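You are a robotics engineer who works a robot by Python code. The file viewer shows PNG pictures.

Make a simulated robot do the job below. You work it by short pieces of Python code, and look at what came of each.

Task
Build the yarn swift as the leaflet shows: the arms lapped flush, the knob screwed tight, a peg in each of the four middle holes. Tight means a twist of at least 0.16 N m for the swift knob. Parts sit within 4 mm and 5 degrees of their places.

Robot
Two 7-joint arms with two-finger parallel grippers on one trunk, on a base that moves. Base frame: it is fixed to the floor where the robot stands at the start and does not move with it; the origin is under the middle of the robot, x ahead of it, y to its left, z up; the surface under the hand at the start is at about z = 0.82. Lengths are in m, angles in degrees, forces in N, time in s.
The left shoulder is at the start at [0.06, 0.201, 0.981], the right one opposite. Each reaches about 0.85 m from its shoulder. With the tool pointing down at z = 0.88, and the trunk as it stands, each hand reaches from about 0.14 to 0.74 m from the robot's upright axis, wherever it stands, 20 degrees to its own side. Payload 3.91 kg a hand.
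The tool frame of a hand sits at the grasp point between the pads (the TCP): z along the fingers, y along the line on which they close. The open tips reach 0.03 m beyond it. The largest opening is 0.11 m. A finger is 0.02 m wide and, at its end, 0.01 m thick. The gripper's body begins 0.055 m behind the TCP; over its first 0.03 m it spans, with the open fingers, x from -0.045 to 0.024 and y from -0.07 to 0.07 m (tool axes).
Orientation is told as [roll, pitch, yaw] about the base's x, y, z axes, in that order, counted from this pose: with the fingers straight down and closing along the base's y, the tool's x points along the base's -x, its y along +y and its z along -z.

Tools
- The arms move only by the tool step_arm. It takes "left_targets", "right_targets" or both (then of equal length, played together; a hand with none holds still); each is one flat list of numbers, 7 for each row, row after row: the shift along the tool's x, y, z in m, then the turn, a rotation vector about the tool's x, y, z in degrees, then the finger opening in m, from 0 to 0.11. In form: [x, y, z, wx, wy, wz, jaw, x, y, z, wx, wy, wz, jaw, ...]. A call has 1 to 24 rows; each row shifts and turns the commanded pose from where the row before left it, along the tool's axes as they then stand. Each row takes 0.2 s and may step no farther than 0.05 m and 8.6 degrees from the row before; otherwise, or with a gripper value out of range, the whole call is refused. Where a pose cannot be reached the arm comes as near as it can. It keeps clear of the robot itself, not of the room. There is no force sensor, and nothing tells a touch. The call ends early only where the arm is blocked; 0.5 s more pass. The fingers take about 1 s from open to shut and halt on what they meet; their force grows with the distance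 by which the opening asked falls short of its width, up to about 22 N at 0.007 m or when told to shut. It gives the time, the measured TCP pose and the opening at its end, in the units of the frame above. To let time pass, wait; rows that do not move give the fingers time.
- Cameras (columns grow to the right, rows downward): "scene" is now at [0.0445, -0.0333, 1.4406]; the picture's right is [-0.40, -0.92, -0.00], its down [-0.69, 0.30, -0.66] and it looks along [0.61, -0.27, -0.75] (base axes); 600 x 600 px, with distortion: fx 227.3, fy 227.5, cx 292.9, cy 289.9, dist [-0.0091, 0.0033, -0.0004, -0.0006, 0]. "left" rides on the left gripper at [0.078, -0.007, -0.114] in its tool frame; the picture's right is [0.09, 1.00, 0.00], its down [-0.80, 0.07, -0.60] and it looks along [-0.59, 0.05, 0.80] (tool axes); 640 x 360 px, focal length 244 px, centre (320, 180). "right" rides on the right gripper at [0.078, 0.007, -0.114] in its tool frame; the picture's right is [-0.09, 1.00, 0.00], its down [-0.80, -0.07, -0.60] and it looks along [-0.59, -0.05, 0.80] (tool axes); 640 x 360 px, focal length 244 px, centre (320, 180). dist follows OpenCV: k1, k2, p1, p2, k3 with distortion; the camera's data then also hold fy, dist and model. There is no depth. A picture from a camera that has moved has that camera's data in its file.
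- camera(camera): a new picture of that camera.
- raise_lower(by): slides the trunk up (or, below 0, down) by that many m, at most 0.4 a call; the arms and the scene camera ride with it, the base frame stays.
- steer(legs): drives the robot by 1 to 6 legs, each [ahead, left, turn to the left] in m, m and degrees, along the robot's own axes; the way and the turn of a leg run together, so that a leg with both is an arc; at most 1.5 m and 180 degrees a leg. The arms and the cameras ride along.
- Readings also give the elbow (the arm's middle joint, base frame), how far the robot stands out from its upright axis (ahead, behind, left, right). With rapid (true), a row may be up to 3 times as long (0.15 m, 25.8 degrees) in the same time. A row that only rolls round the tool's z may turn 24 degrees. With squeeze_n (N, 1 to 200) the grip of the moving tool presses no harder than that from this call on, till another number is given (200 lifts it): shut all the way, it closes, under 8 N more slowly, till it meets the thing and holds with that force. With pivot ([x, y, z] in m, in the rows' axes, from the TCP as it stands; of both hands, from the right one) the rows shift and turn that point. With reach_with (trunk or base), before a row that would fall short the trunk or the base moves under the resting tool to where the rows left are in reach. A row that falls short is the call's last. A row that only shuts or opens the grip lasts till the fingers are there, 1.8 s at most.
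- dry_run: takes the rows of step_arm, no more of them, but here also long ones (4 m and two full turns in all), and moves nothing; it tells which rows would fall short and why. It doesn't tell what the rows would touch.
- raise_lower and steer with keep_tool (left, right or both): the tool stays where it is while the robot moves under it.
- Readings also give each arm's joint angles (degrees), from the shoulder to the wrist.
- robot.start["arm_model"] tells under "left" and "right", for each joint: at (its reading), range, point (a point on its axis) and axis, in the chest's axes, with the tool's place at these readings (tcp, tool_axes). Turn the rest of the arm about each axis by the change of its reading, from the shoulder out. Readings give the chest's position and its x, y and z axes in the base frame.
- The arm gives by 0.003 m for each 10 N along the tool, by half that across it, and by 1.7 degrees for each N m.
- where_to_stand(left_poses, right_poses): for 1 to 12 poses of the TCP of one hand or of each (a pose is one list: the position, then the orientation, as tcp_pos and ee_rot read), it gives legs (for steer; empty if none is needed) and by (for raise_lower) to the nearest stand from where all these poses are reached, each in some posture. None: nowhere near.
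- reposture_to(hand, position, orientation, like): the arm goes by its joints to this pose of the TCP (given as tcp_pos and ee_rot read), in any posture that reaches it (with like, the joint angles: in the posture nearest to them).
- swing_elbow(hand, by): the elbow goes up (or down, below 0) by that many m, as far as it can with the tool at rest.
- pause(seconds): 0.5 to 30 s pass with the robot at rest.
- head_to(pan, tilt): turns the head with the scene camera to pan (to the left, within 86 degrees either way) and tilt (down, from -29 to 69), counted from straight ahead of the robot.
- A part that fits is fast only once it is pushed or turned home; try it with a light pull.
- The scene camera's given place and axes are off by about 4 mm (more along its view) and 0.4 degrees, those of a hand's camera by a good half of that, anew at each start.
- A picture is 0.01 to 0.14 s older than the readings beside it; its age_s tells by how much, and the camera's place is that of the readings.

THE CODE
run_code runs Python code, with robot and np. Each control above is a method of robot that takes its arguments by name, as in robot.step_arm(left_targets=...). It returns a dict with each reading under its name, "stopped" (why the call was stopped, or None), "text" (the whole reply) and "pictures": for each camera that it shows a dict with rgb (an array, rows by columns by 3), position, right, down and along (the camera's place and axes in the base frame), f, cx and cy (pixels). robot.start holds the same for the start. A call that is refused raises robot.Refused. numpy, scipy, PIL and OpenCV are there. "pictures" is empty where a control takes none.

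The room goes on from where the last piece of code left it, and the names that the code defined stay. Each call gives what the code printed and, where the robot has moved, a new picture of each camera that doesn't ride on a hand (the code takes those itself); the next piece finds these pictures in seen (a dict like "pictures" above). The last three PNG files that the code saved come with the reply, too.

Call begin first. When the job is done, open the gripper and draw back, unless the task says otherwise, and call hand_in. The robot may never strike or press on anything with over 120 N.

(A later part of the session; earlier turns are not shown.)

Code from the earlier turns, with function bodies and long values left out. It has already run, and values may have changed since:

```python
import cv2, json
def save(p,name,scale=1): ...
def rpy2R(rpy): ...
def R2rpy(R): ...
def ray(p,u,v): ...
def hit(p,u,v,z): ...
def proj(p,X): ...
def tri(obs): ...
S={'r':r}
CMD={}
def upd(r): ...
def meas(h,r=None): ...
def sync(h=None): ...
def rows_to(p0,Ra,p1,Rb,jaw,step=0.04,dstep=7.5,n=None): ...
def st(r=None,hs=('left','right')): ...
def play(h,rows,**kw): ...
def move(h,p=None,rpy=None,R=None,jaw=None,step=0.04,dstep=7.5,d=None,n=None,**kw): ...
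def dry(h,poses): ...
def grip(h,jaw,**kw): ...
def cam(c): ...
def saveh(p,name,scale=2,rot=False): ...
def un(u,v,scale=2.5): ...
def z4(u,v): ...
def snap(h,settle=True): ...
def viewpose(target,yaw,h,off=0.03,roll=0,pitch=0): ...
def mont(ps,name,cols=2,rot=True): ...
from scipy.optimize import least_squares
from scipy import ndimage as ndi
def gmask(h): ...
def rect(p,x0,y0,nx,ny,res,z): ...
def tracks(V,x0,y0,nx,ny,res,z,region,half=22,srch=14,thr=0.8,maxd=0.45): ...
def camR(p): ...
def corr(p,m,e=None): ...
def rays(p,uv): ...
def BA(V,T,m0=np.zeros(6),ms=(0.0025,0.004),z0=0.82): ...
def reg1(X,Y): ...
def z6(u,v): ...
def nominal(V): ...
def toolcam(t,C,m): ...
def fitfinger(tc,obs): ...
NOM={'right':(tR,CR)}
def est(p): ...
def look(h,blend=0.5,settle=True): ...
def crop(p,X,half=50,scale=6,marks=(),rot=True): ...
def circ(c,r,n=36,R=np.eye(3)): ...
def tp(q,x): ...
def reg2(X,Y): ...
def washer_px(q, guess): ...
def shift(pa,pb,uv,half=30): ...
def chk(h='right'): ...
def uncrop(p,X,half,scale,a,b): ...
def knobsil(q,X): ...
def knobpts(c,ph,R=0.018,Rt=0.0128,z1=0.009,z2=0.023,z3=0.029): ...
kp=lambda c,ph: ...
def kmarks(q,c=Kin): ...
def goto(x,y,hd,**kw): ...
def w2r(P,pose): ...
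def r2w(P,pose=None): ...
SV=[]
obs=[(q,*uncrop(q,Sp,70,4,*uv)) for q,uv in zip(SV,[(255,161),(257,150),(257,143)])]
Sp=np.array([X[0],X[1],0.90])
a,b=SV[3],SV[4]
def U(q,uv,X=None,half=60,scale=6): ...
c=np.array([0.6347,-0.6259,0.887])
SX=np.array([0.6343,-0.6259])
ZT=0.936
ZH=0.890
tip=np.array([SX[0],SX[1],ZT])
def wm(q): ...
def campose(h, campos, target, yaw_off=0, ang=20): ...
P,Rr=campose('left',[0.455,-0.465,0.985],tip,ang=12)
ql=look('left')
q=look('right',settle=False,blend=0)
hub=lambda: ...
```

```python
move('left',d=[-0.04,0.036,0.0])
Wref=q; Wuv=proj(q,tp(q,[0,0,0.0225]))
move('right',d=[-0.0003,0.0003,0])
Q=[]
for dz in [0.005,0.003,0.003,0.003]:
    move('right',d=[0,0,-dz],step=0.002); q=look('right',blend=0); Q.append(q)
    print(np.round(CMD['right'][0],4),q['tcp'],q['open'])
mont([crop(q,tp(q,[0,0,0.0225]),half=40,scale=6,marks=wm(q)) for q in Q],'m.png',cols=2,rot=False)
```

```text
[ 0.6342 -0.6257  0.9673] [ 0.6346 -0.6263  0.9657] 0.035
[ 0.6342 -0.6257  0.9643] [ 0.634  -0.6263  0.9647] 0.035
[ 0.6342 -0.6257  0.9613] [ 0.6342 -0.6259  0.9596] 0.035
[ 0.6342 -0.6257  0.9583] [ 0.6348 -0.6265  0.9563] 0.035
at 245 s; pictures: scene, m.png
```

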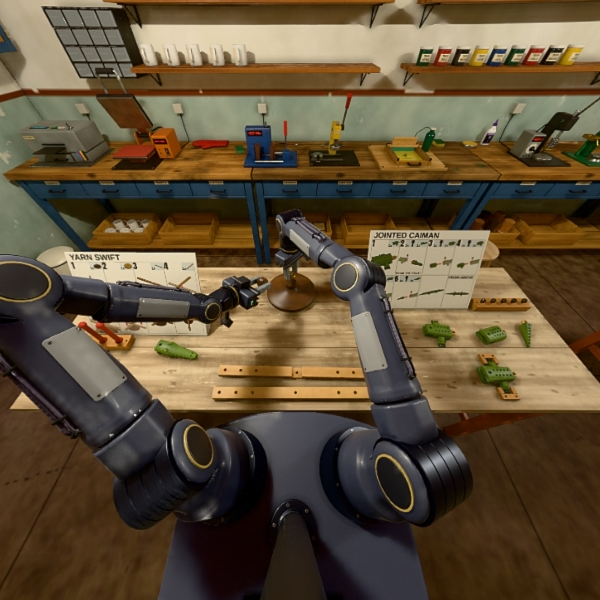

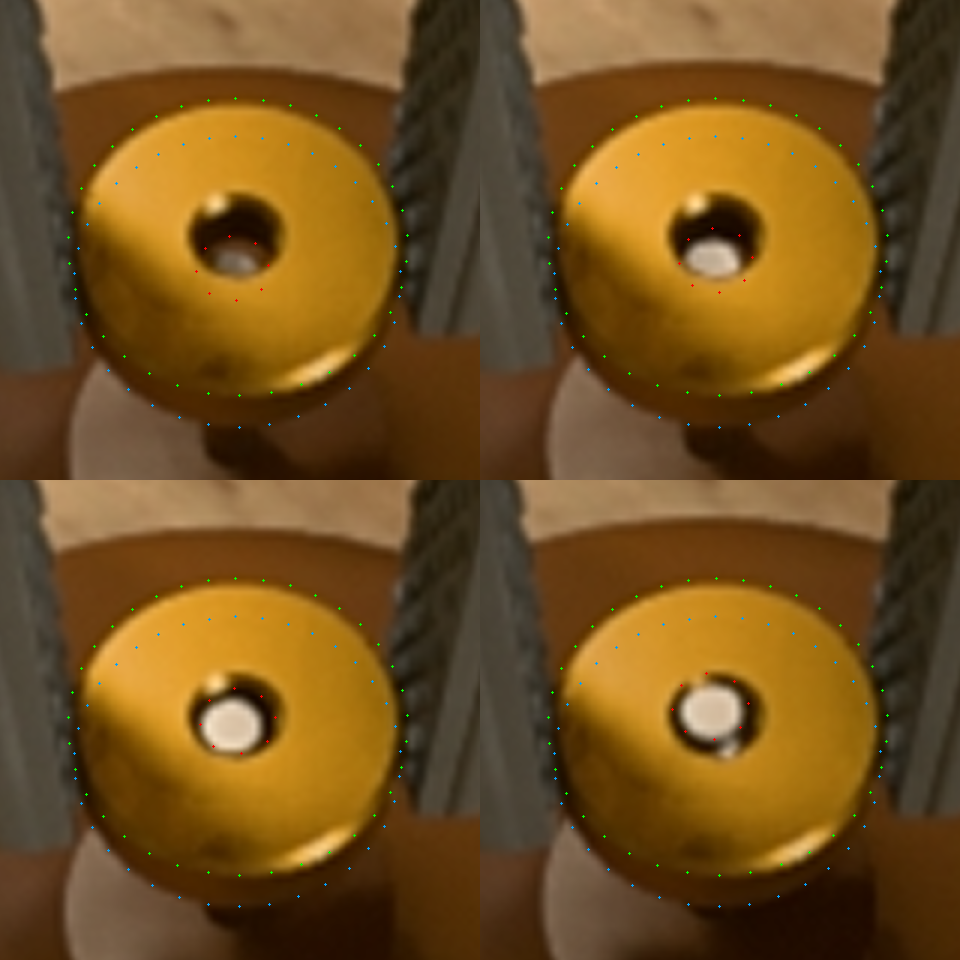

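```python
move('right',d=[-0.0002,0.0003,-0.018],step=0.003); q1=look('right',blend=0); print(CMD['right'][0],q1['tcp'])
move('right',d=[0,0,-0.018],step=0.003); q2=look('right',blend=0); print(CMD['right'][0],q2['tcp'])
if q2['tcp'][2]<0.924:
    grip('right',0.06); move('right',d=[0,0,0.07],step=0.02)
q3=look('right'); ql=look('left',settle=False)
c=np.array([SX[0],SX[1],0.90])
mont([crop(q,c,half=40,scale=6) for q in (q1,q2,q3,ql)],'m.png',cols=2,rot=False)
```

```text
[ 0.634  -0.6254  0.9403] [ 0.6344 -0.6261  0.9391]
[ 0.634  -0.6254  0.9223] [ 0.634  -0.6261  0.9221]
at 251 s; pictures: scene, m.png
```

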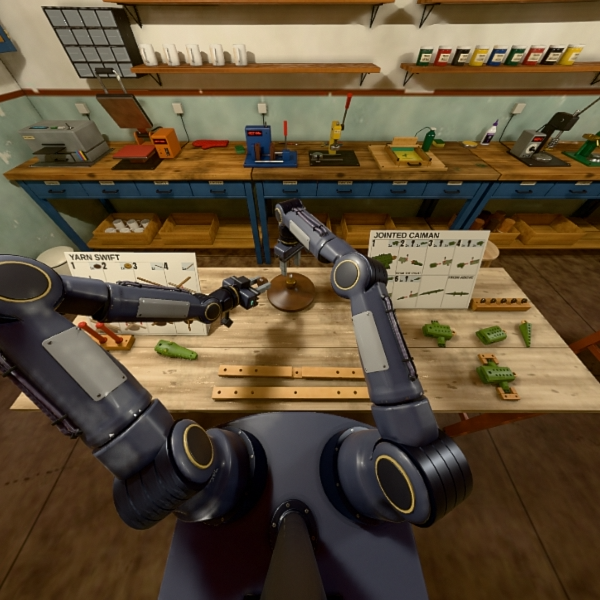

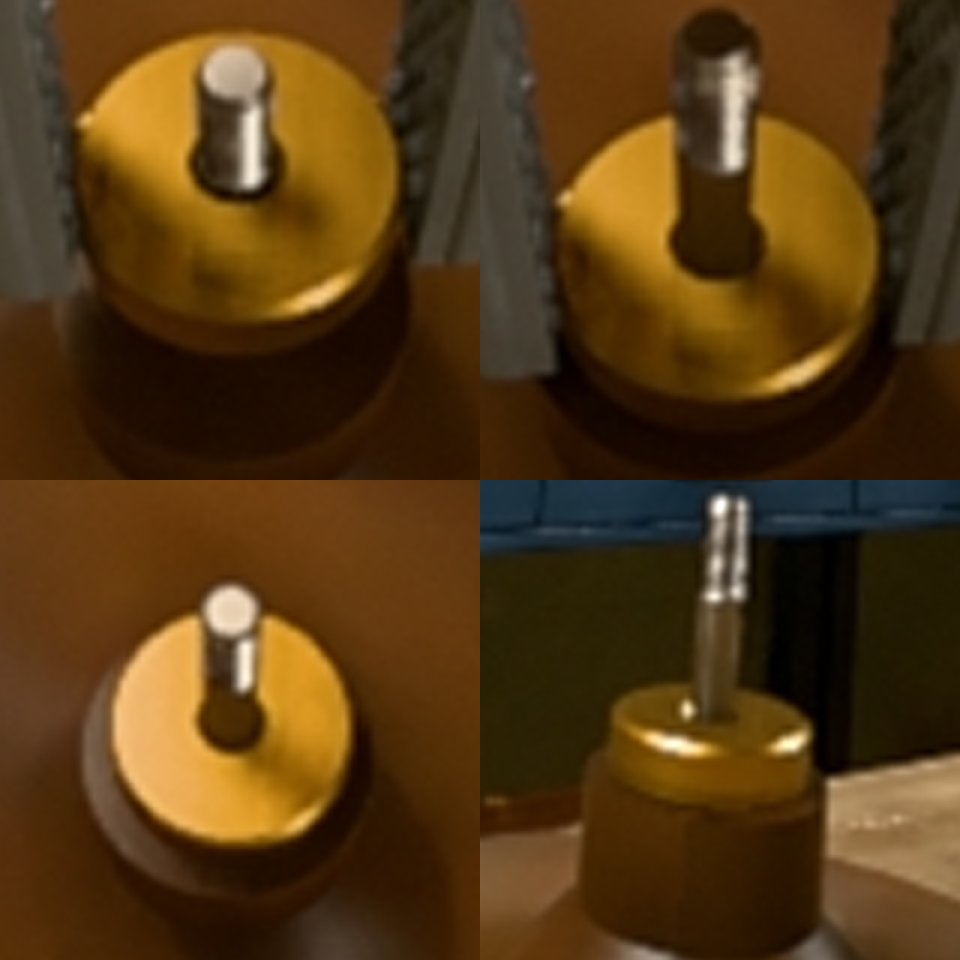

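```python
move('left',[0.36,-0.36,1.13],[0,-10,-10],step=0.03); chk('left')
move('right',[0.50,-0.70,1.05],[0,0,70],step=0.04)
r=goto(-0.10,-0.52,-4.1)
move('right',[0.29,-0.66,1.02],[0,0,86]); A=[look('right')]
move('right',[0.29,-0.80,0.97],[0,0,86]); A.append(look('right'))
move('right',[0.30,-0.53,0.97],[0,0,86]); A.append(look('right'))
move('right',[0.31,-0.63,1.0],[0,0,0]); A.append(look('right'))
mont(A,'m.png')
im=np.vstack([rect(q,0.18,-0.90,440,1100,0.0005,0.84)[0].transpose(1,0,2)[::-1,::-1] for q in A]); save(np.ascontiguousarray(im),'r.png')
```

```text
left open 0.0346 [0.3588, -0.3595, 1.1283]
None [-0.0932, -0.5258, -4.2] 0.0346 0.06
at 267 s; pictures: scene, m.png, r.png
```

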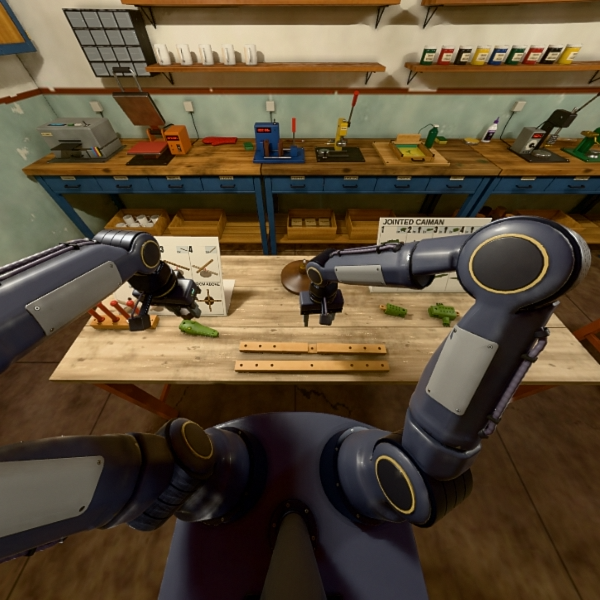

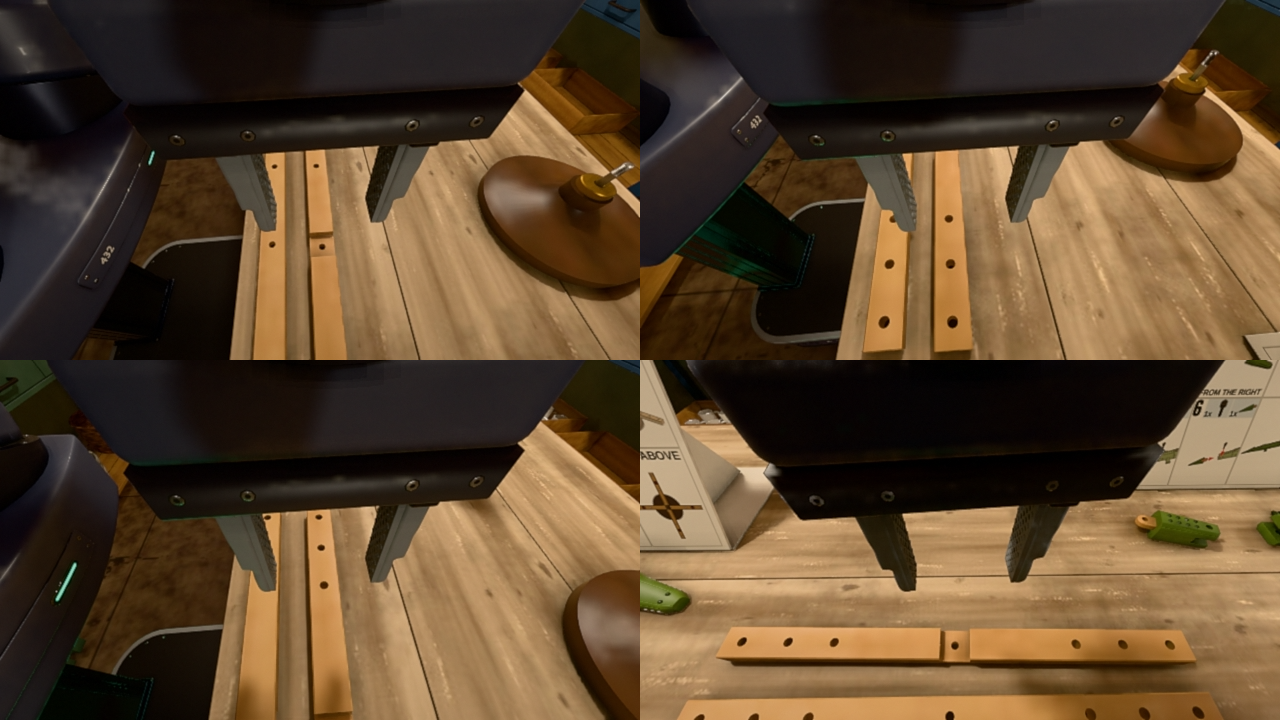

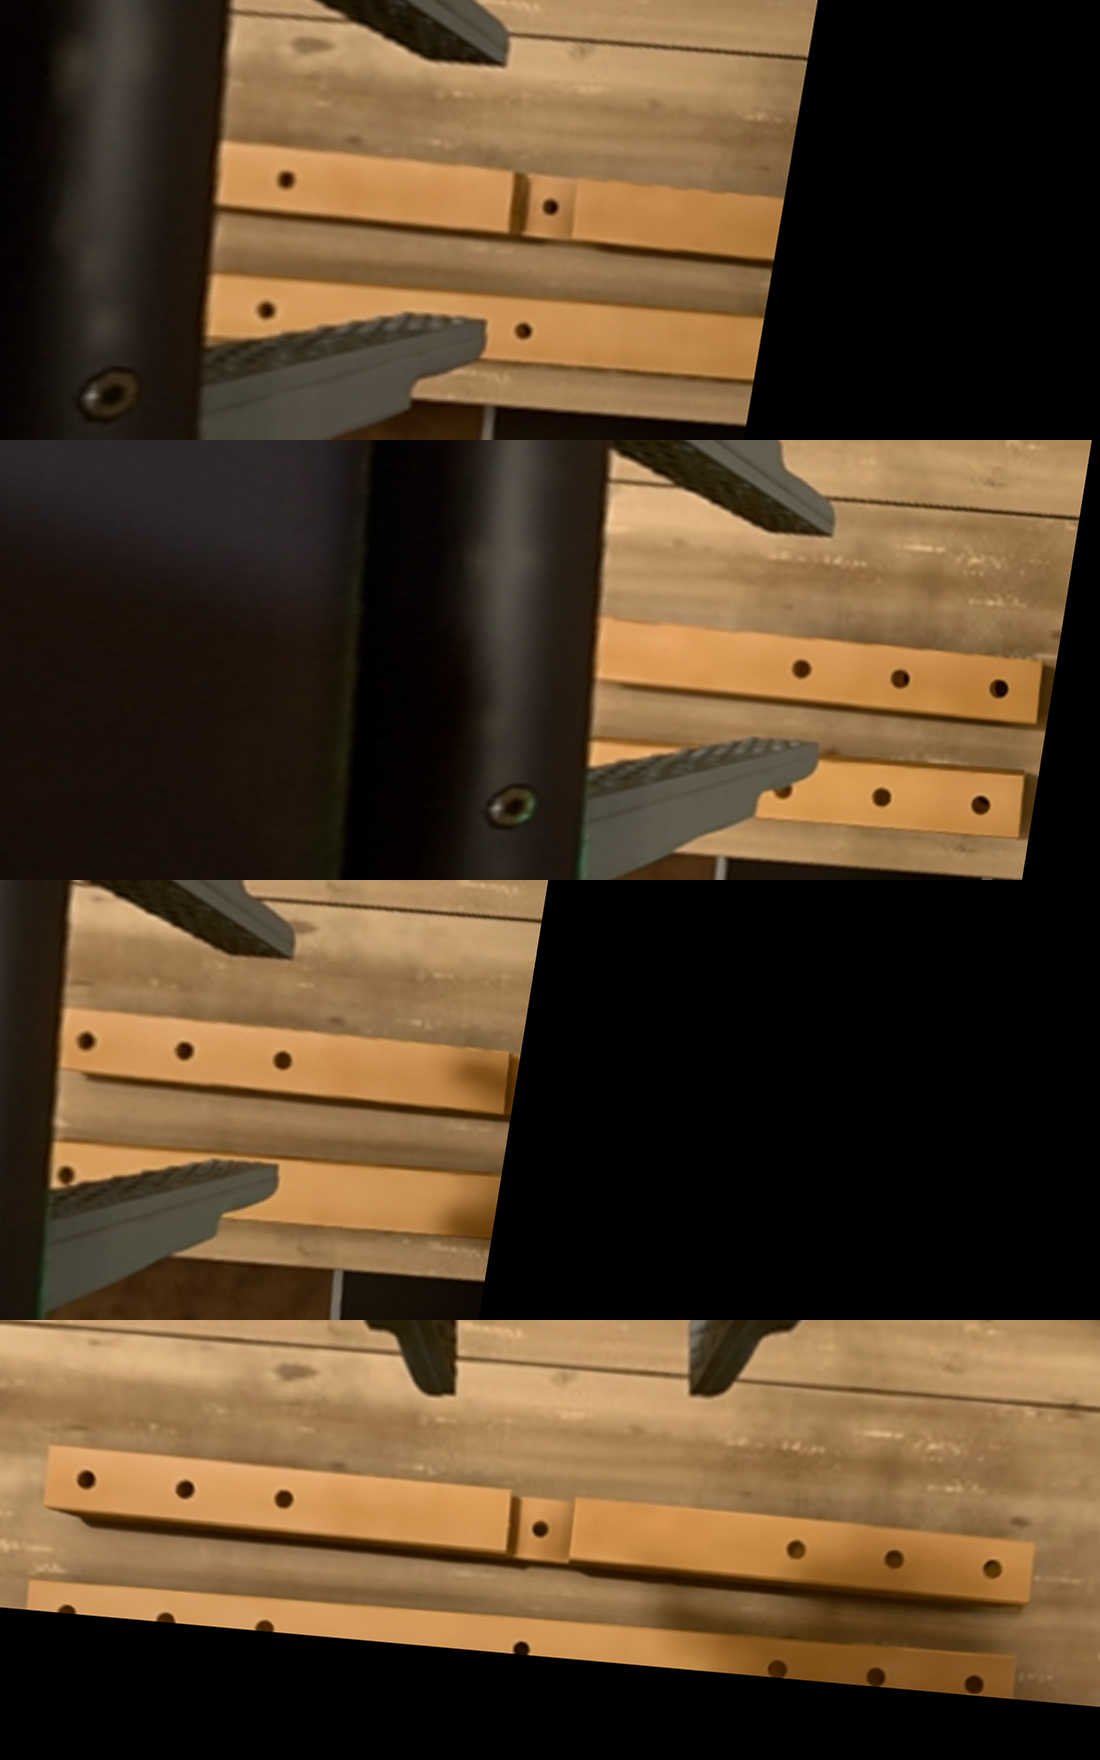

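```python
def holec(q,X,r=0.0048,win=0.011,res=0.0002,show=None):
    # centre of a dark round hole in a level face at height X[2], by radial edges
    n=int(2*win/res)+1
    im,m=rect(q,X[0]-win,X[1]-win,n,n,res,X[2])
    if m.mean()<0.99: return None
    g=cv2.GaussianBlur(im[...,0].astype(np.float32),(0,0),1.0)
    yy,xx=np.mgrid[:n,:n]; bg=np.percentile(g,75); lo=np.percentile(g,5)
    w=(g<(bg*0.72)).astype(np.uint8); nl,lab,stt,cen=cv2.connectedComponentsWithStats(w)
    if nl<2: return None
    k=1+np.argmin([np.hypot(*(cen[i]-n/2))+(1e3 if stt[i,4]<200 else 0) for i in range(1,nl)]); c=cen[k]
    for it in range(2):
        a=np.linspace(0,2*np.pi,48,endpoint=False); rr=np.arange(r*0.55,r*1.5,res/2)/res
        pr=ndi.map_coordinates(g,[c[1]+np.outer(np.sin(a),rr),c[0]+np.outer(np.cos(a),rr)],order=1,mode='nearest')
        e=rr[np.argmax(np.gradient(pr,axis=1),1)]; P=np.c_[c[0]+e*np.cos(a),c[1]+e*np.sin(a)]
        s=least_squares(lambda x:np.hypot(P[:,0]-x[0],P[:,1]-x[1])-x[2],[*c,r/res],loss='soft_l1',f_scale=0.7); c=s.x[:2]
    return np.array([X[0]-win+c[0]*res,X[1]-win+c[1]*res,X[2]]),s.x[2]*res
def px2w(u,v,z=0.84): return np.array([0.18+0.0005*(439-v),-0.90+0.0005*(1099-u),z])
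H1=[px2w(*uv) for uv in [(86,159),(185,169),(284,179),(540,208),(798,229),(897,239),(996,249)]]
H2=[px2w(*uv) for uv in [(66,294),(165,303),(265,311),(523,330),(780,349),(879,357),(978,365)]]
for nm,H in (('arm1',H1),('arm2',H2)):
  for i,X in enumerate(H):
    if nm=='arm1' and i==3: X=X-[0,0,0.01]
    o=[(q,holec(q,X)) for q in A]; o=[(q,h) for q,h in o if h is not None]
    print(nm,i,[(h[0][:2].round(4).tolist(),round(h[1]*2000,1)) for q,h in o], tri([(q,*proj(q,h[0])) for q,h in o])[0] if len(o)>1 else '')
```

```text
arm1 0 [([0.3198, -0.3934], np.float64(9.0))] 
arm1 1 [([0.3141, -0.4425], np.float64(8.7)), ([0.315, -0.4428], np.float64(9.0))] [ 0.3136 -0.4457  0.8446]
arm1 2 [([0.3095, -0.4915], np.float64(8.9)), ([0.3101, -0.4923], np.float64(8.8))] [ 0.3091 -0.4936  0.8436]
arm1 3 [([0.2969, -0.6217], np.float64(7.6)), ([0.2975, -0.6204], np.float64(8.1))] [ 0.2975 -0.6206  0.8276]
arm1 4 [([0.2851, -0.7511], np.float64(9.0)), ([0.2848, -0.7484], np.float64(9.3))] [ 0.2852 -0.7496  0.8373]
arm1 5 [([0.2802, -0.8003], np.float64(9.2)), ([0.2799, -0.7974], np.float64(9.2))] [ 0.2803 -0.7993  0.837 ]
arm1 6 [([0.2753, -0.8497], np.float64(9.1)), ([0.2751, -0.8465], np.float64(9.2))] [ 0.2754 -0.8492  0.8368]
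arm2 0 [] 
arm2 1 [([0.2488, -0.4292], np.float64(12.0))] 
arm2 2 [([0.2449, -0.4816], np.float64(11.7))] 
arm2 3 [([0.2342, -0.6119], np.float64(7.9))] 
arm2 4 [] 
arm2 5 [([0.2211, -0.7911], np.float64(9.1))] 
arm2 6 [([0.217, -0.8406], np.float64(9.2))]
at 267 s; pictures: none, as the robot has not moved
```

```python
def dirv(a): return np.array([np.cos(np.radians(a)),np.sin(np.radians(a)),0])
C1=np.array([0.2974,-0.621,0.82]); h1=84.4
G=C1+0.027*dirv(h1)
move('right',[G[0],G[1],0.90],[0,0,h1],jaw=0.052); q1=look('right')
def armmarks(c,hd,zt=0.018,zh=0.009,w=0.0155):
    e=dirv(hd); n=dirv(hd+90); s=np.linspace(-0.08,0.08,33)
    P=np.vstack([c+np.outer(s,e)+k*w*n+[0,0,zt] for k in (1,-1)])
    return [(P,(0,255,0)),(circ(c+[0,0,zh],0.0045,12),(0,255,0))]
move('right',[G[0],G[1],0.875],[0,0,h1],step=0.015); q2=look('right'); print(q2['tcp'],R2rpy(q2['R']))
mont([crop(q,C1+0.01*dirv(h1),half=70,scale=5,marks=armmarks(C1,h1)) for q in (q1,q2)],'m.png',rot=False)
for q in (q1,q2): print(holec(q,C1+[0,0,0.009],r=0.0043))
```

```text
[ 0.2985 -0.594   0.8742] [ 0.0394  0.1882 84.18  ]
(array([ 0.2975, -0.6198,  0.829 ]), np.float64(0.004160698714908115))
(array([ 0.2969, -0.6211,  0.829 ]), np.float64(0.004183592512574501))
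at 272 s; pictures: scene, m.png
```

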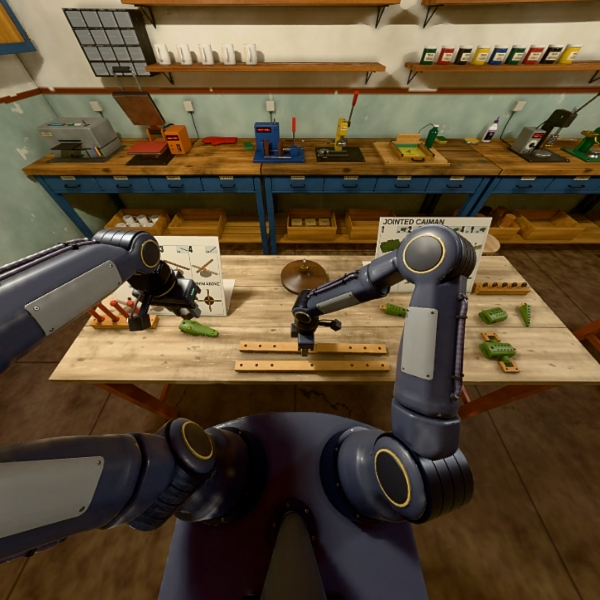

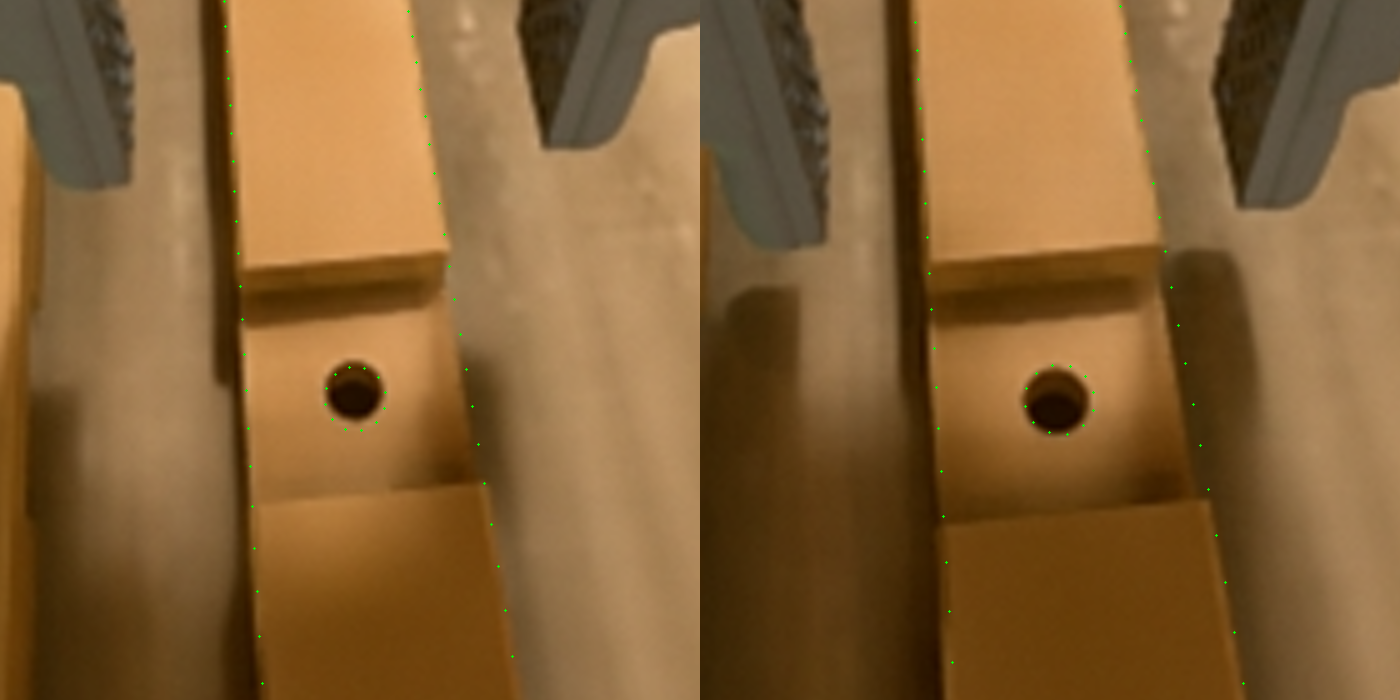

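```python
move('right',[G[0]-0.0002,G[1],0.852],[0,0,h1],step=0.008); look('right')
grip('right',0.038,squeeze_n=200); grip('right',0.0); g1=look('right',blend=0); print(g1['open'],g1['tcp'])
def toolview(q):
    t=dict(q); t['position']=q['R'].T@(q['position']-q['tcp'])
    for k in ('right','down','along'): t[k]=q['R'].T@q[k]
    return t
zt1=g1['tcp'][2]-0.829
print('hole in tool',holec(toolview(g1),np.array([0.027,0,zt1]),r=0.0043,win=0.008))
move('right',d=[0,0,0.015],step=0.005); g2=look('right',blend=0); print(g2['open'],g2['tcp'])
print('hole in tool',holec(toolview(g2),np.array([0.027,0,zt1]),r=0.0043,win=0.008))
upd(robot.pause(seconds=4)); g3=look('right',blend=0)
print('hole in tool',holec(toolview(g3),np.array([0.027,0,zt1]),r=0.0043,win=0.008))
mont([g1,g2,g3],'m.png')
sc=cam('scene'); save(np.ascontiguousarray(sc['rgb'][300:400,210:410]),'s.png',6)
```

```text
0.0316 [ 0.2995 -0.5941  0.8512]
hole in tool (array([0.0276, 0.0003, 0.0222]), np.float64(0.004183702210172254))
0.0316 [ 0.3011 -0.5934  0.8668]
hole in tool (array([0.0296, 0.0006, 0.0222]), np.float64(0.0035504429844538396))
hole in tool (array([0.03  , 0.0006, 0.0222]), np.float64(0.0037003997700650842))
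at 282 s; pictures: scene, m.png, s.png
```

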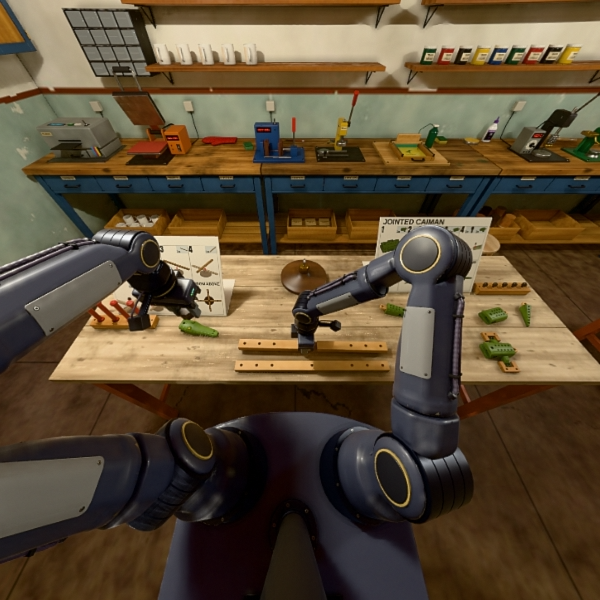

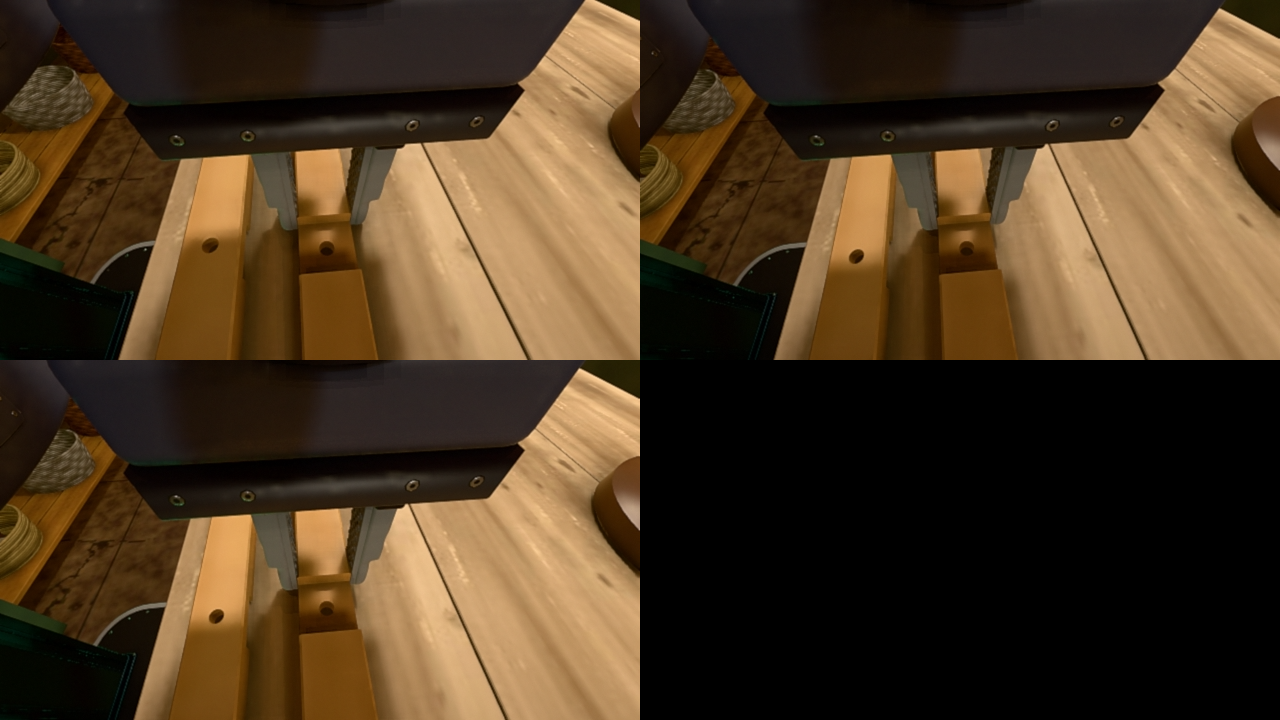

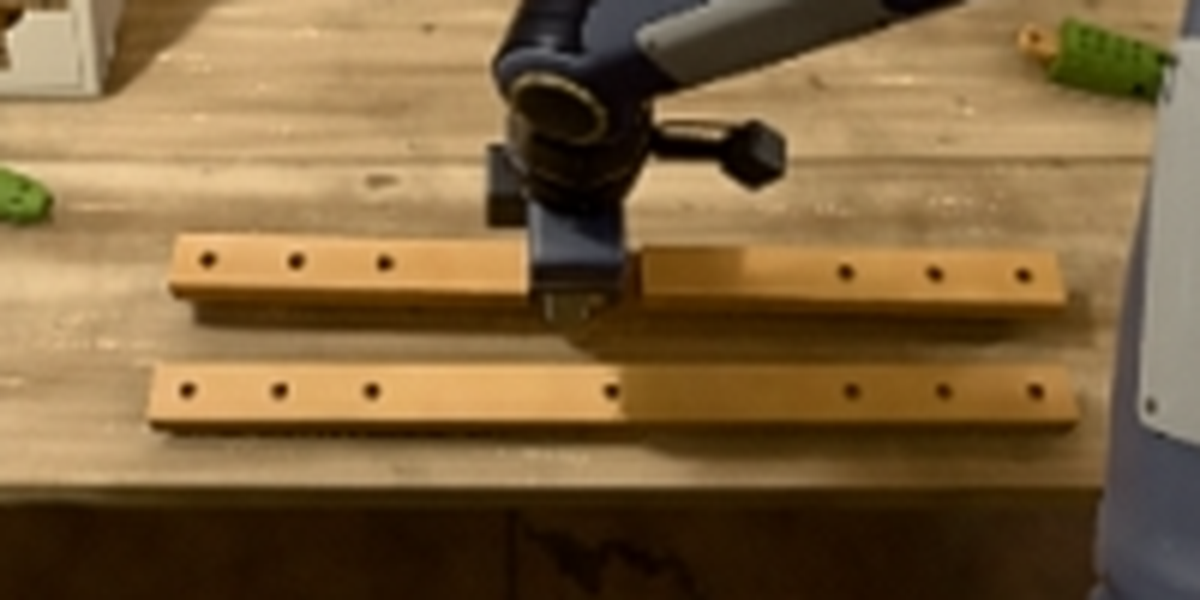

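```python
def toolrect(q,z,x0=-0.02,nx=520,y0=-0.025,ny=250,res=0.0002):
    t=toolview(q); t.pop('hand',None); return rect(t,x0,y0,nx,ny,res,z)[0]
move('right',d=[0,0,0.13],step=0.015); chk()
g4=look('right')
save(np.vstack([toolrect(q,zt1-0.009) for q in (g1,g3,g4)]),'m.png',2)
r=goto(-0.012,-0.52,-4.2); st()
```

```text
right open 0.0316 [0.3011, -0.5943, 0.9997]
None [-0.0157, -0.5237, -4.4] 0.0346 0.0316
left [0.3599, -0.2904, 1.1267] [0.1, -9.9, -10.1] open 0.0346 q [39.2, -8.2, 40.2, 114.9, -15.8, 62.3, 0.0] | cmd-meas mm [0. 0. 0.]
right [0.3833, -0.5872, 0.9987] [0.1, 0.0, 84.6] open 0.0316 q [-8.0, 36.8, 27.8, 106.5, -39.5, 58.9, -29.9] | cmd-meas mm [0. 0. 0.]
at 286 s; pictures: scene, m.png
```

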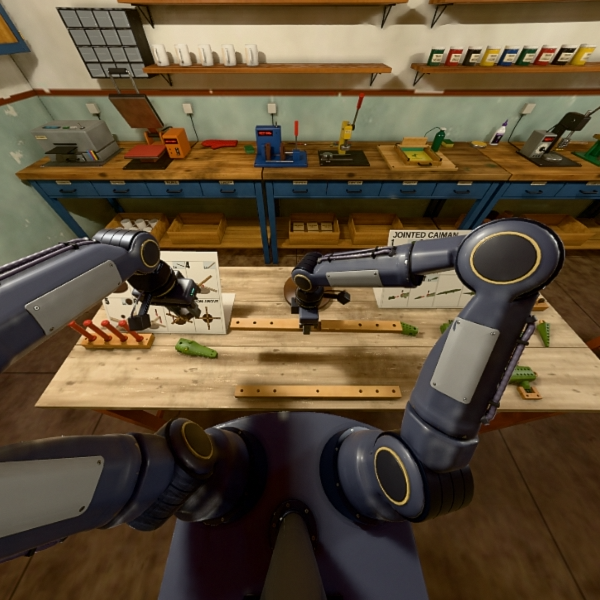

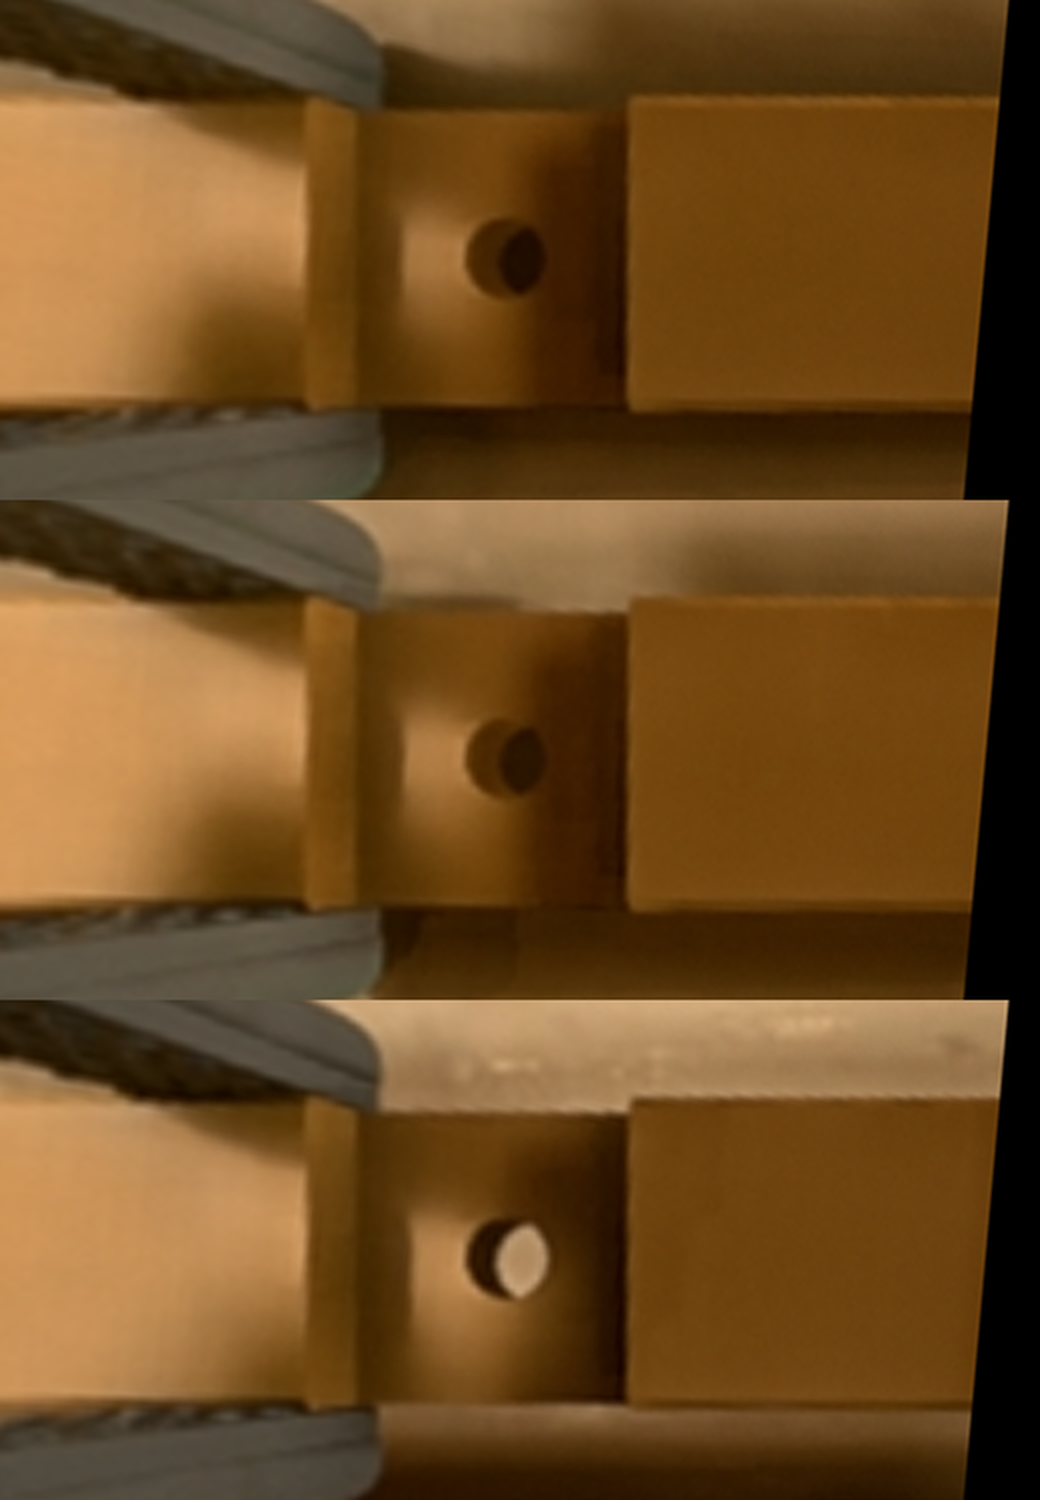

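```python
HO=np.array([0.027,0.0005,0.0312])
def place(h,P,off,yaw,**kw):
    R=rpy2R([0,0,yaw]); return move(h,np.array(P)-R@np.array(off),R=R,**kw)
move('right',[0.47,-0.61,1.0],[0,0,55],step=0.02,dstep=4); chk(); look('right')
place('right',[SX[0],SX[1],ZT+0.025],HO,45,step=0.02,dstep=4); chk(); q=look('right')
P,Rr=campose('left',[0.44,-0.435,0.965],tip,ang=12); print(P,R2rpy(Rr))
move('left',[0.43,-0.44,1.06],[0,-45,-35],step=0.03)
move('left',P,R=Rr,step=0.03); ql=look('left'); chk('left')
def am(q,HO): return [(circ(tp(q,HO),0.0042,12),(0,255,0)),(circ(tip,0.004,8),(255,0,0)),(circ([SX[0],SX[1],ZH+0.008],0.018),(255,0,255)),(circ([SX[0],SX[1],ZH],0.022),(255,0,255))]
mont([crop(q,tip-[0,0,0.01],half=60,scale=6,marks=am(q,HO)),crop(ql,tip-[0,0,0.01],half=45,scale=8,marks=am(q,HO))],'m.png',cols=2,rot=False)
print(q['tcp'],S['r']['right_joint angles'])
```

```text
right open 0.0316 [0.4699, -0.6107, 1.0007]
right open 0.0316 [0.6523, -0.6052, 0.992]
[ 0.5397 -0.5225  1.0043] [ -0.     -71.9229 -44.4943]
left open 0.0346 [0.542, -0.5193, 1.0044]
[ 0.6517 -0.6056  0.9925] [-14.7, 76.1, 15.6, 21.4, -33.9, 90.5, -27.7]
at 297 s; pictures: scene, m.png
```

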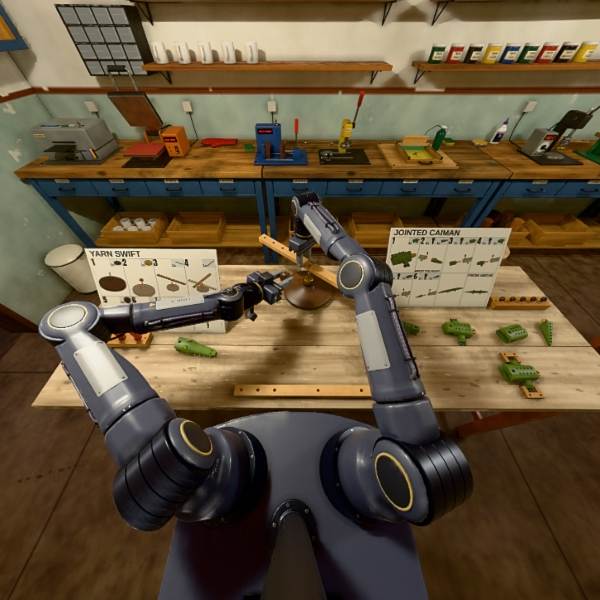

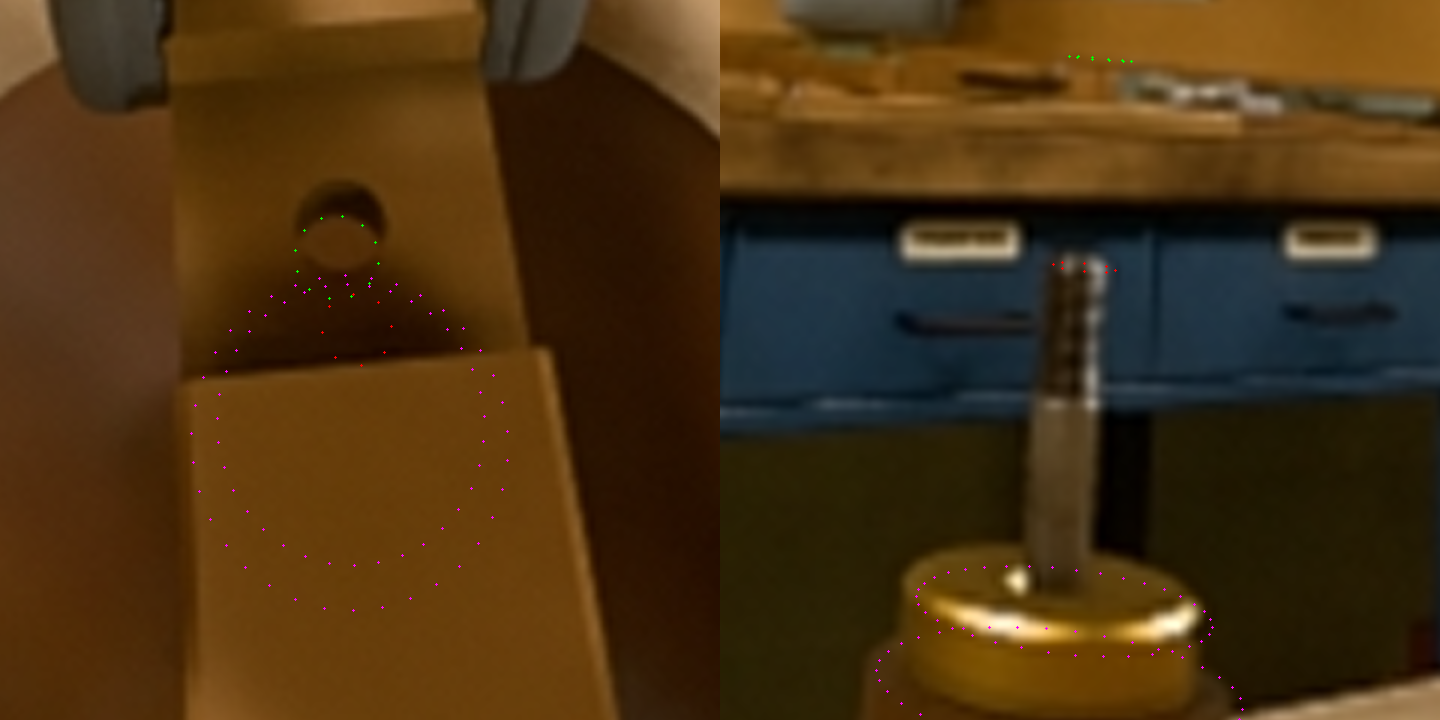

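```python
B=[]
n45=dirv(135)
move('right',d=-0.04*n45-0.012*dirv(45),step=0.015); B.append(look('right'))
move('right',d=0.075*n45,step=0.015); B.append(look('right'))
mont([crop(q,tip-[0,0,0.02],half=36,scale=10,marks=am(q,HO)[1:]) for q in B],'m.png',cols=2,rot=False)
```

```text
at 301 s; pictures: scene, m.png
```

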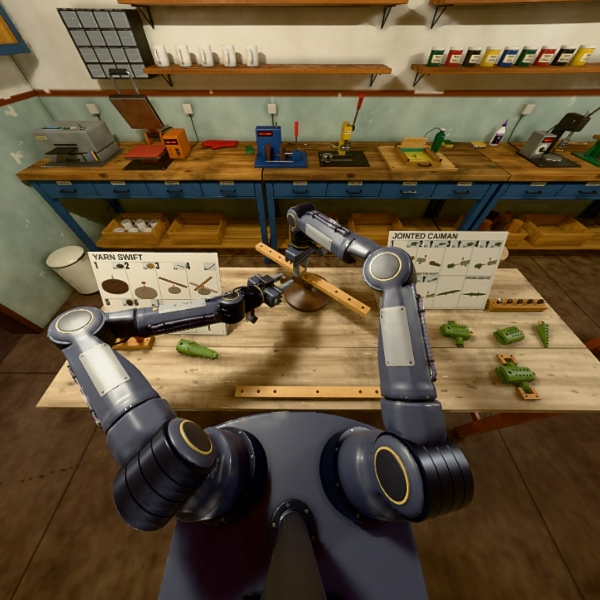

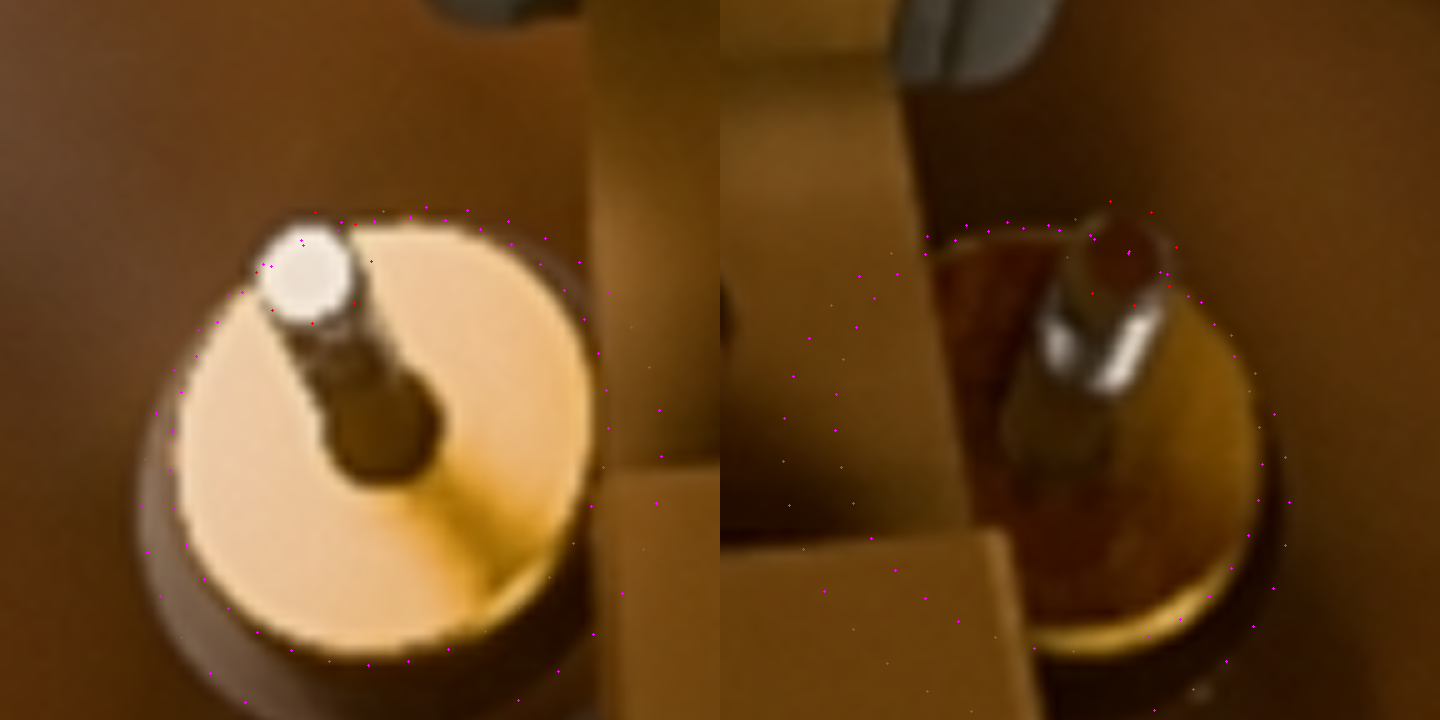

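```python
o=[(q,*uncrop(q,tip-[0,0,0.02],36,10,*uv)) for q,uv in zip(B,[(307,273),(400,257)])]
print(tri(o)); Ts=[hit(*x,ZT) for x in o]; print(Ts)
SX=np.mean(Ts,0)[:2]; tip=np.array([*SX,ZT])
place('right',[SX[0],SX[1],ZT+0.015],HO,45,step=0.015); look('right')
place('right',[SX[0],SX[1],ZT+0.003],HO,45,step=0.005); q=look('right'); ql=look('left',settle=False,blend=0)
print(tp(q,HO)-tip)
mont([crop(q,tip,half=24,scale=15,marks=am(q,HO)[:2]),crop(ql,tip,half=36,scale=10,marks=am(q,HO))],'m.png',cols=2,rot=False)
```

```text
(array([ 0.6336, -0.6261,  0.9366]), [array([0., 0.]), array([-0., -0.])])
[array([ 0.6337, -0.6259,  0.936 ]), array([ 0.6339, -0.626 ,  0.936 ])]
[0.0003 0.0009 0.0021]
at 304 s; pictures: scene, m.png
```

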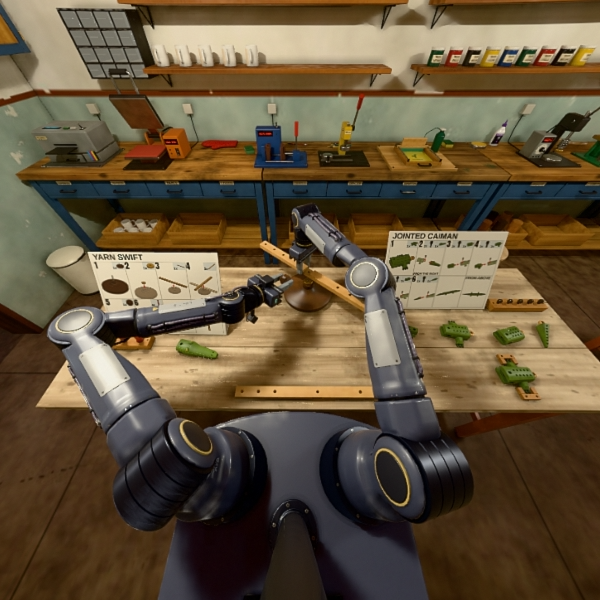

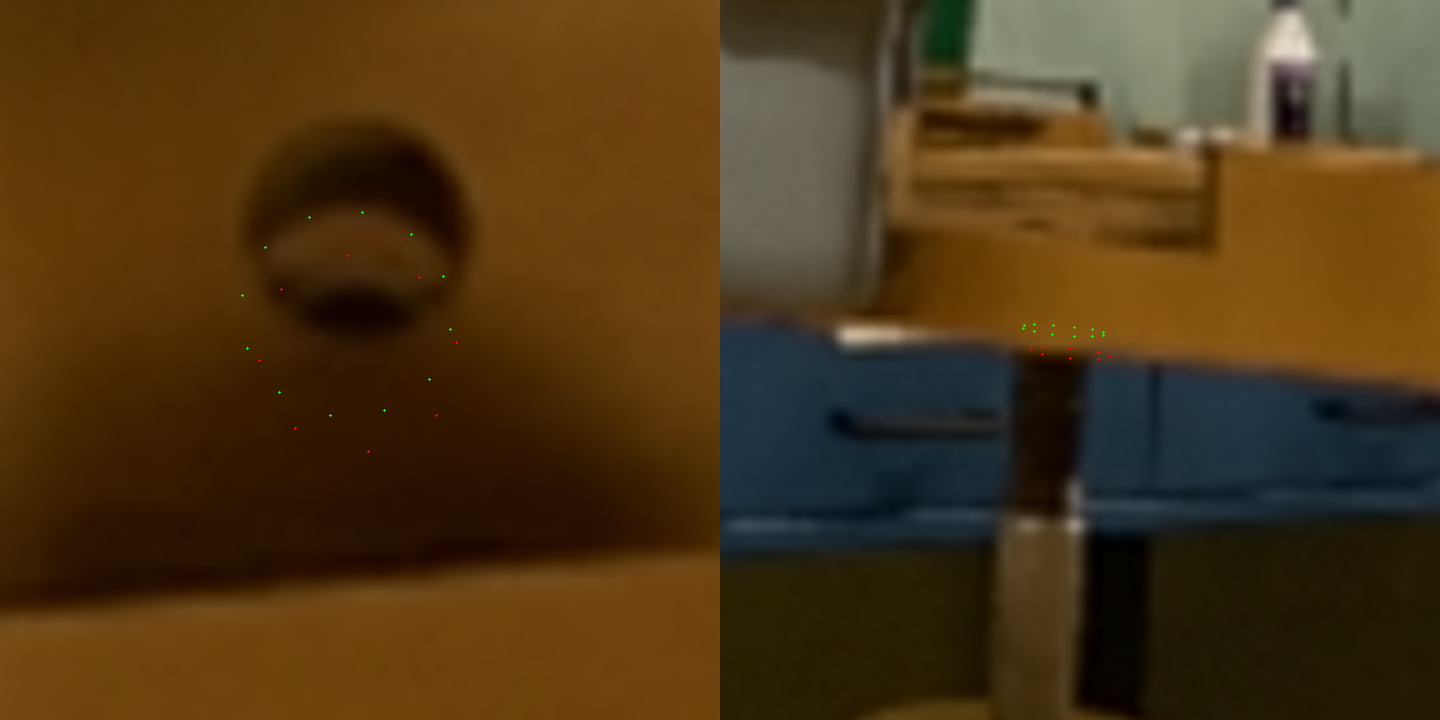

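```python
move('right',d=[-0.0003,-0.0009,0]); q=look('right',blend=0); Q=[q]; print(CMD['right'][0],q['tcp'],tp(q,HO)-tip)
for dz in [0.003,0.003,0.003]:
    move('right',d=[0,0,-dz],step=0.0015); q=look('right',blend=0); Q.append(q)
    print(CMD['right'][0],q['tcp'],q['open'])
ql=look('left',settle=False,blend=0)
mont([crop(q,tp(q,HO),half=24,scale=10,marks=am(q,HO)[:2]) for q in Q]+[crop(ql,tip,half=40,scale=6)],'m.png',cols=3,rot=False)
```

```text
[ 0.653  -0.6077  0.9698] [ 0.6537 -0.6078  0.9689] [ 0.0006 -0.0005  0.0016]
[ 0.653  -0.6077  0.9668] [ 0.6533 -0.6079  0.9677] 0.0316
[ 0.653  -0.6077  0.9638] [ 0.6526 -0.608   0.9651] 0.0316
[ 0.653  -0.6077  0.9608] [ 0.6533 -0.6082  0.9624] 0.0316
at 308 s; pictures: scene, m.png
```

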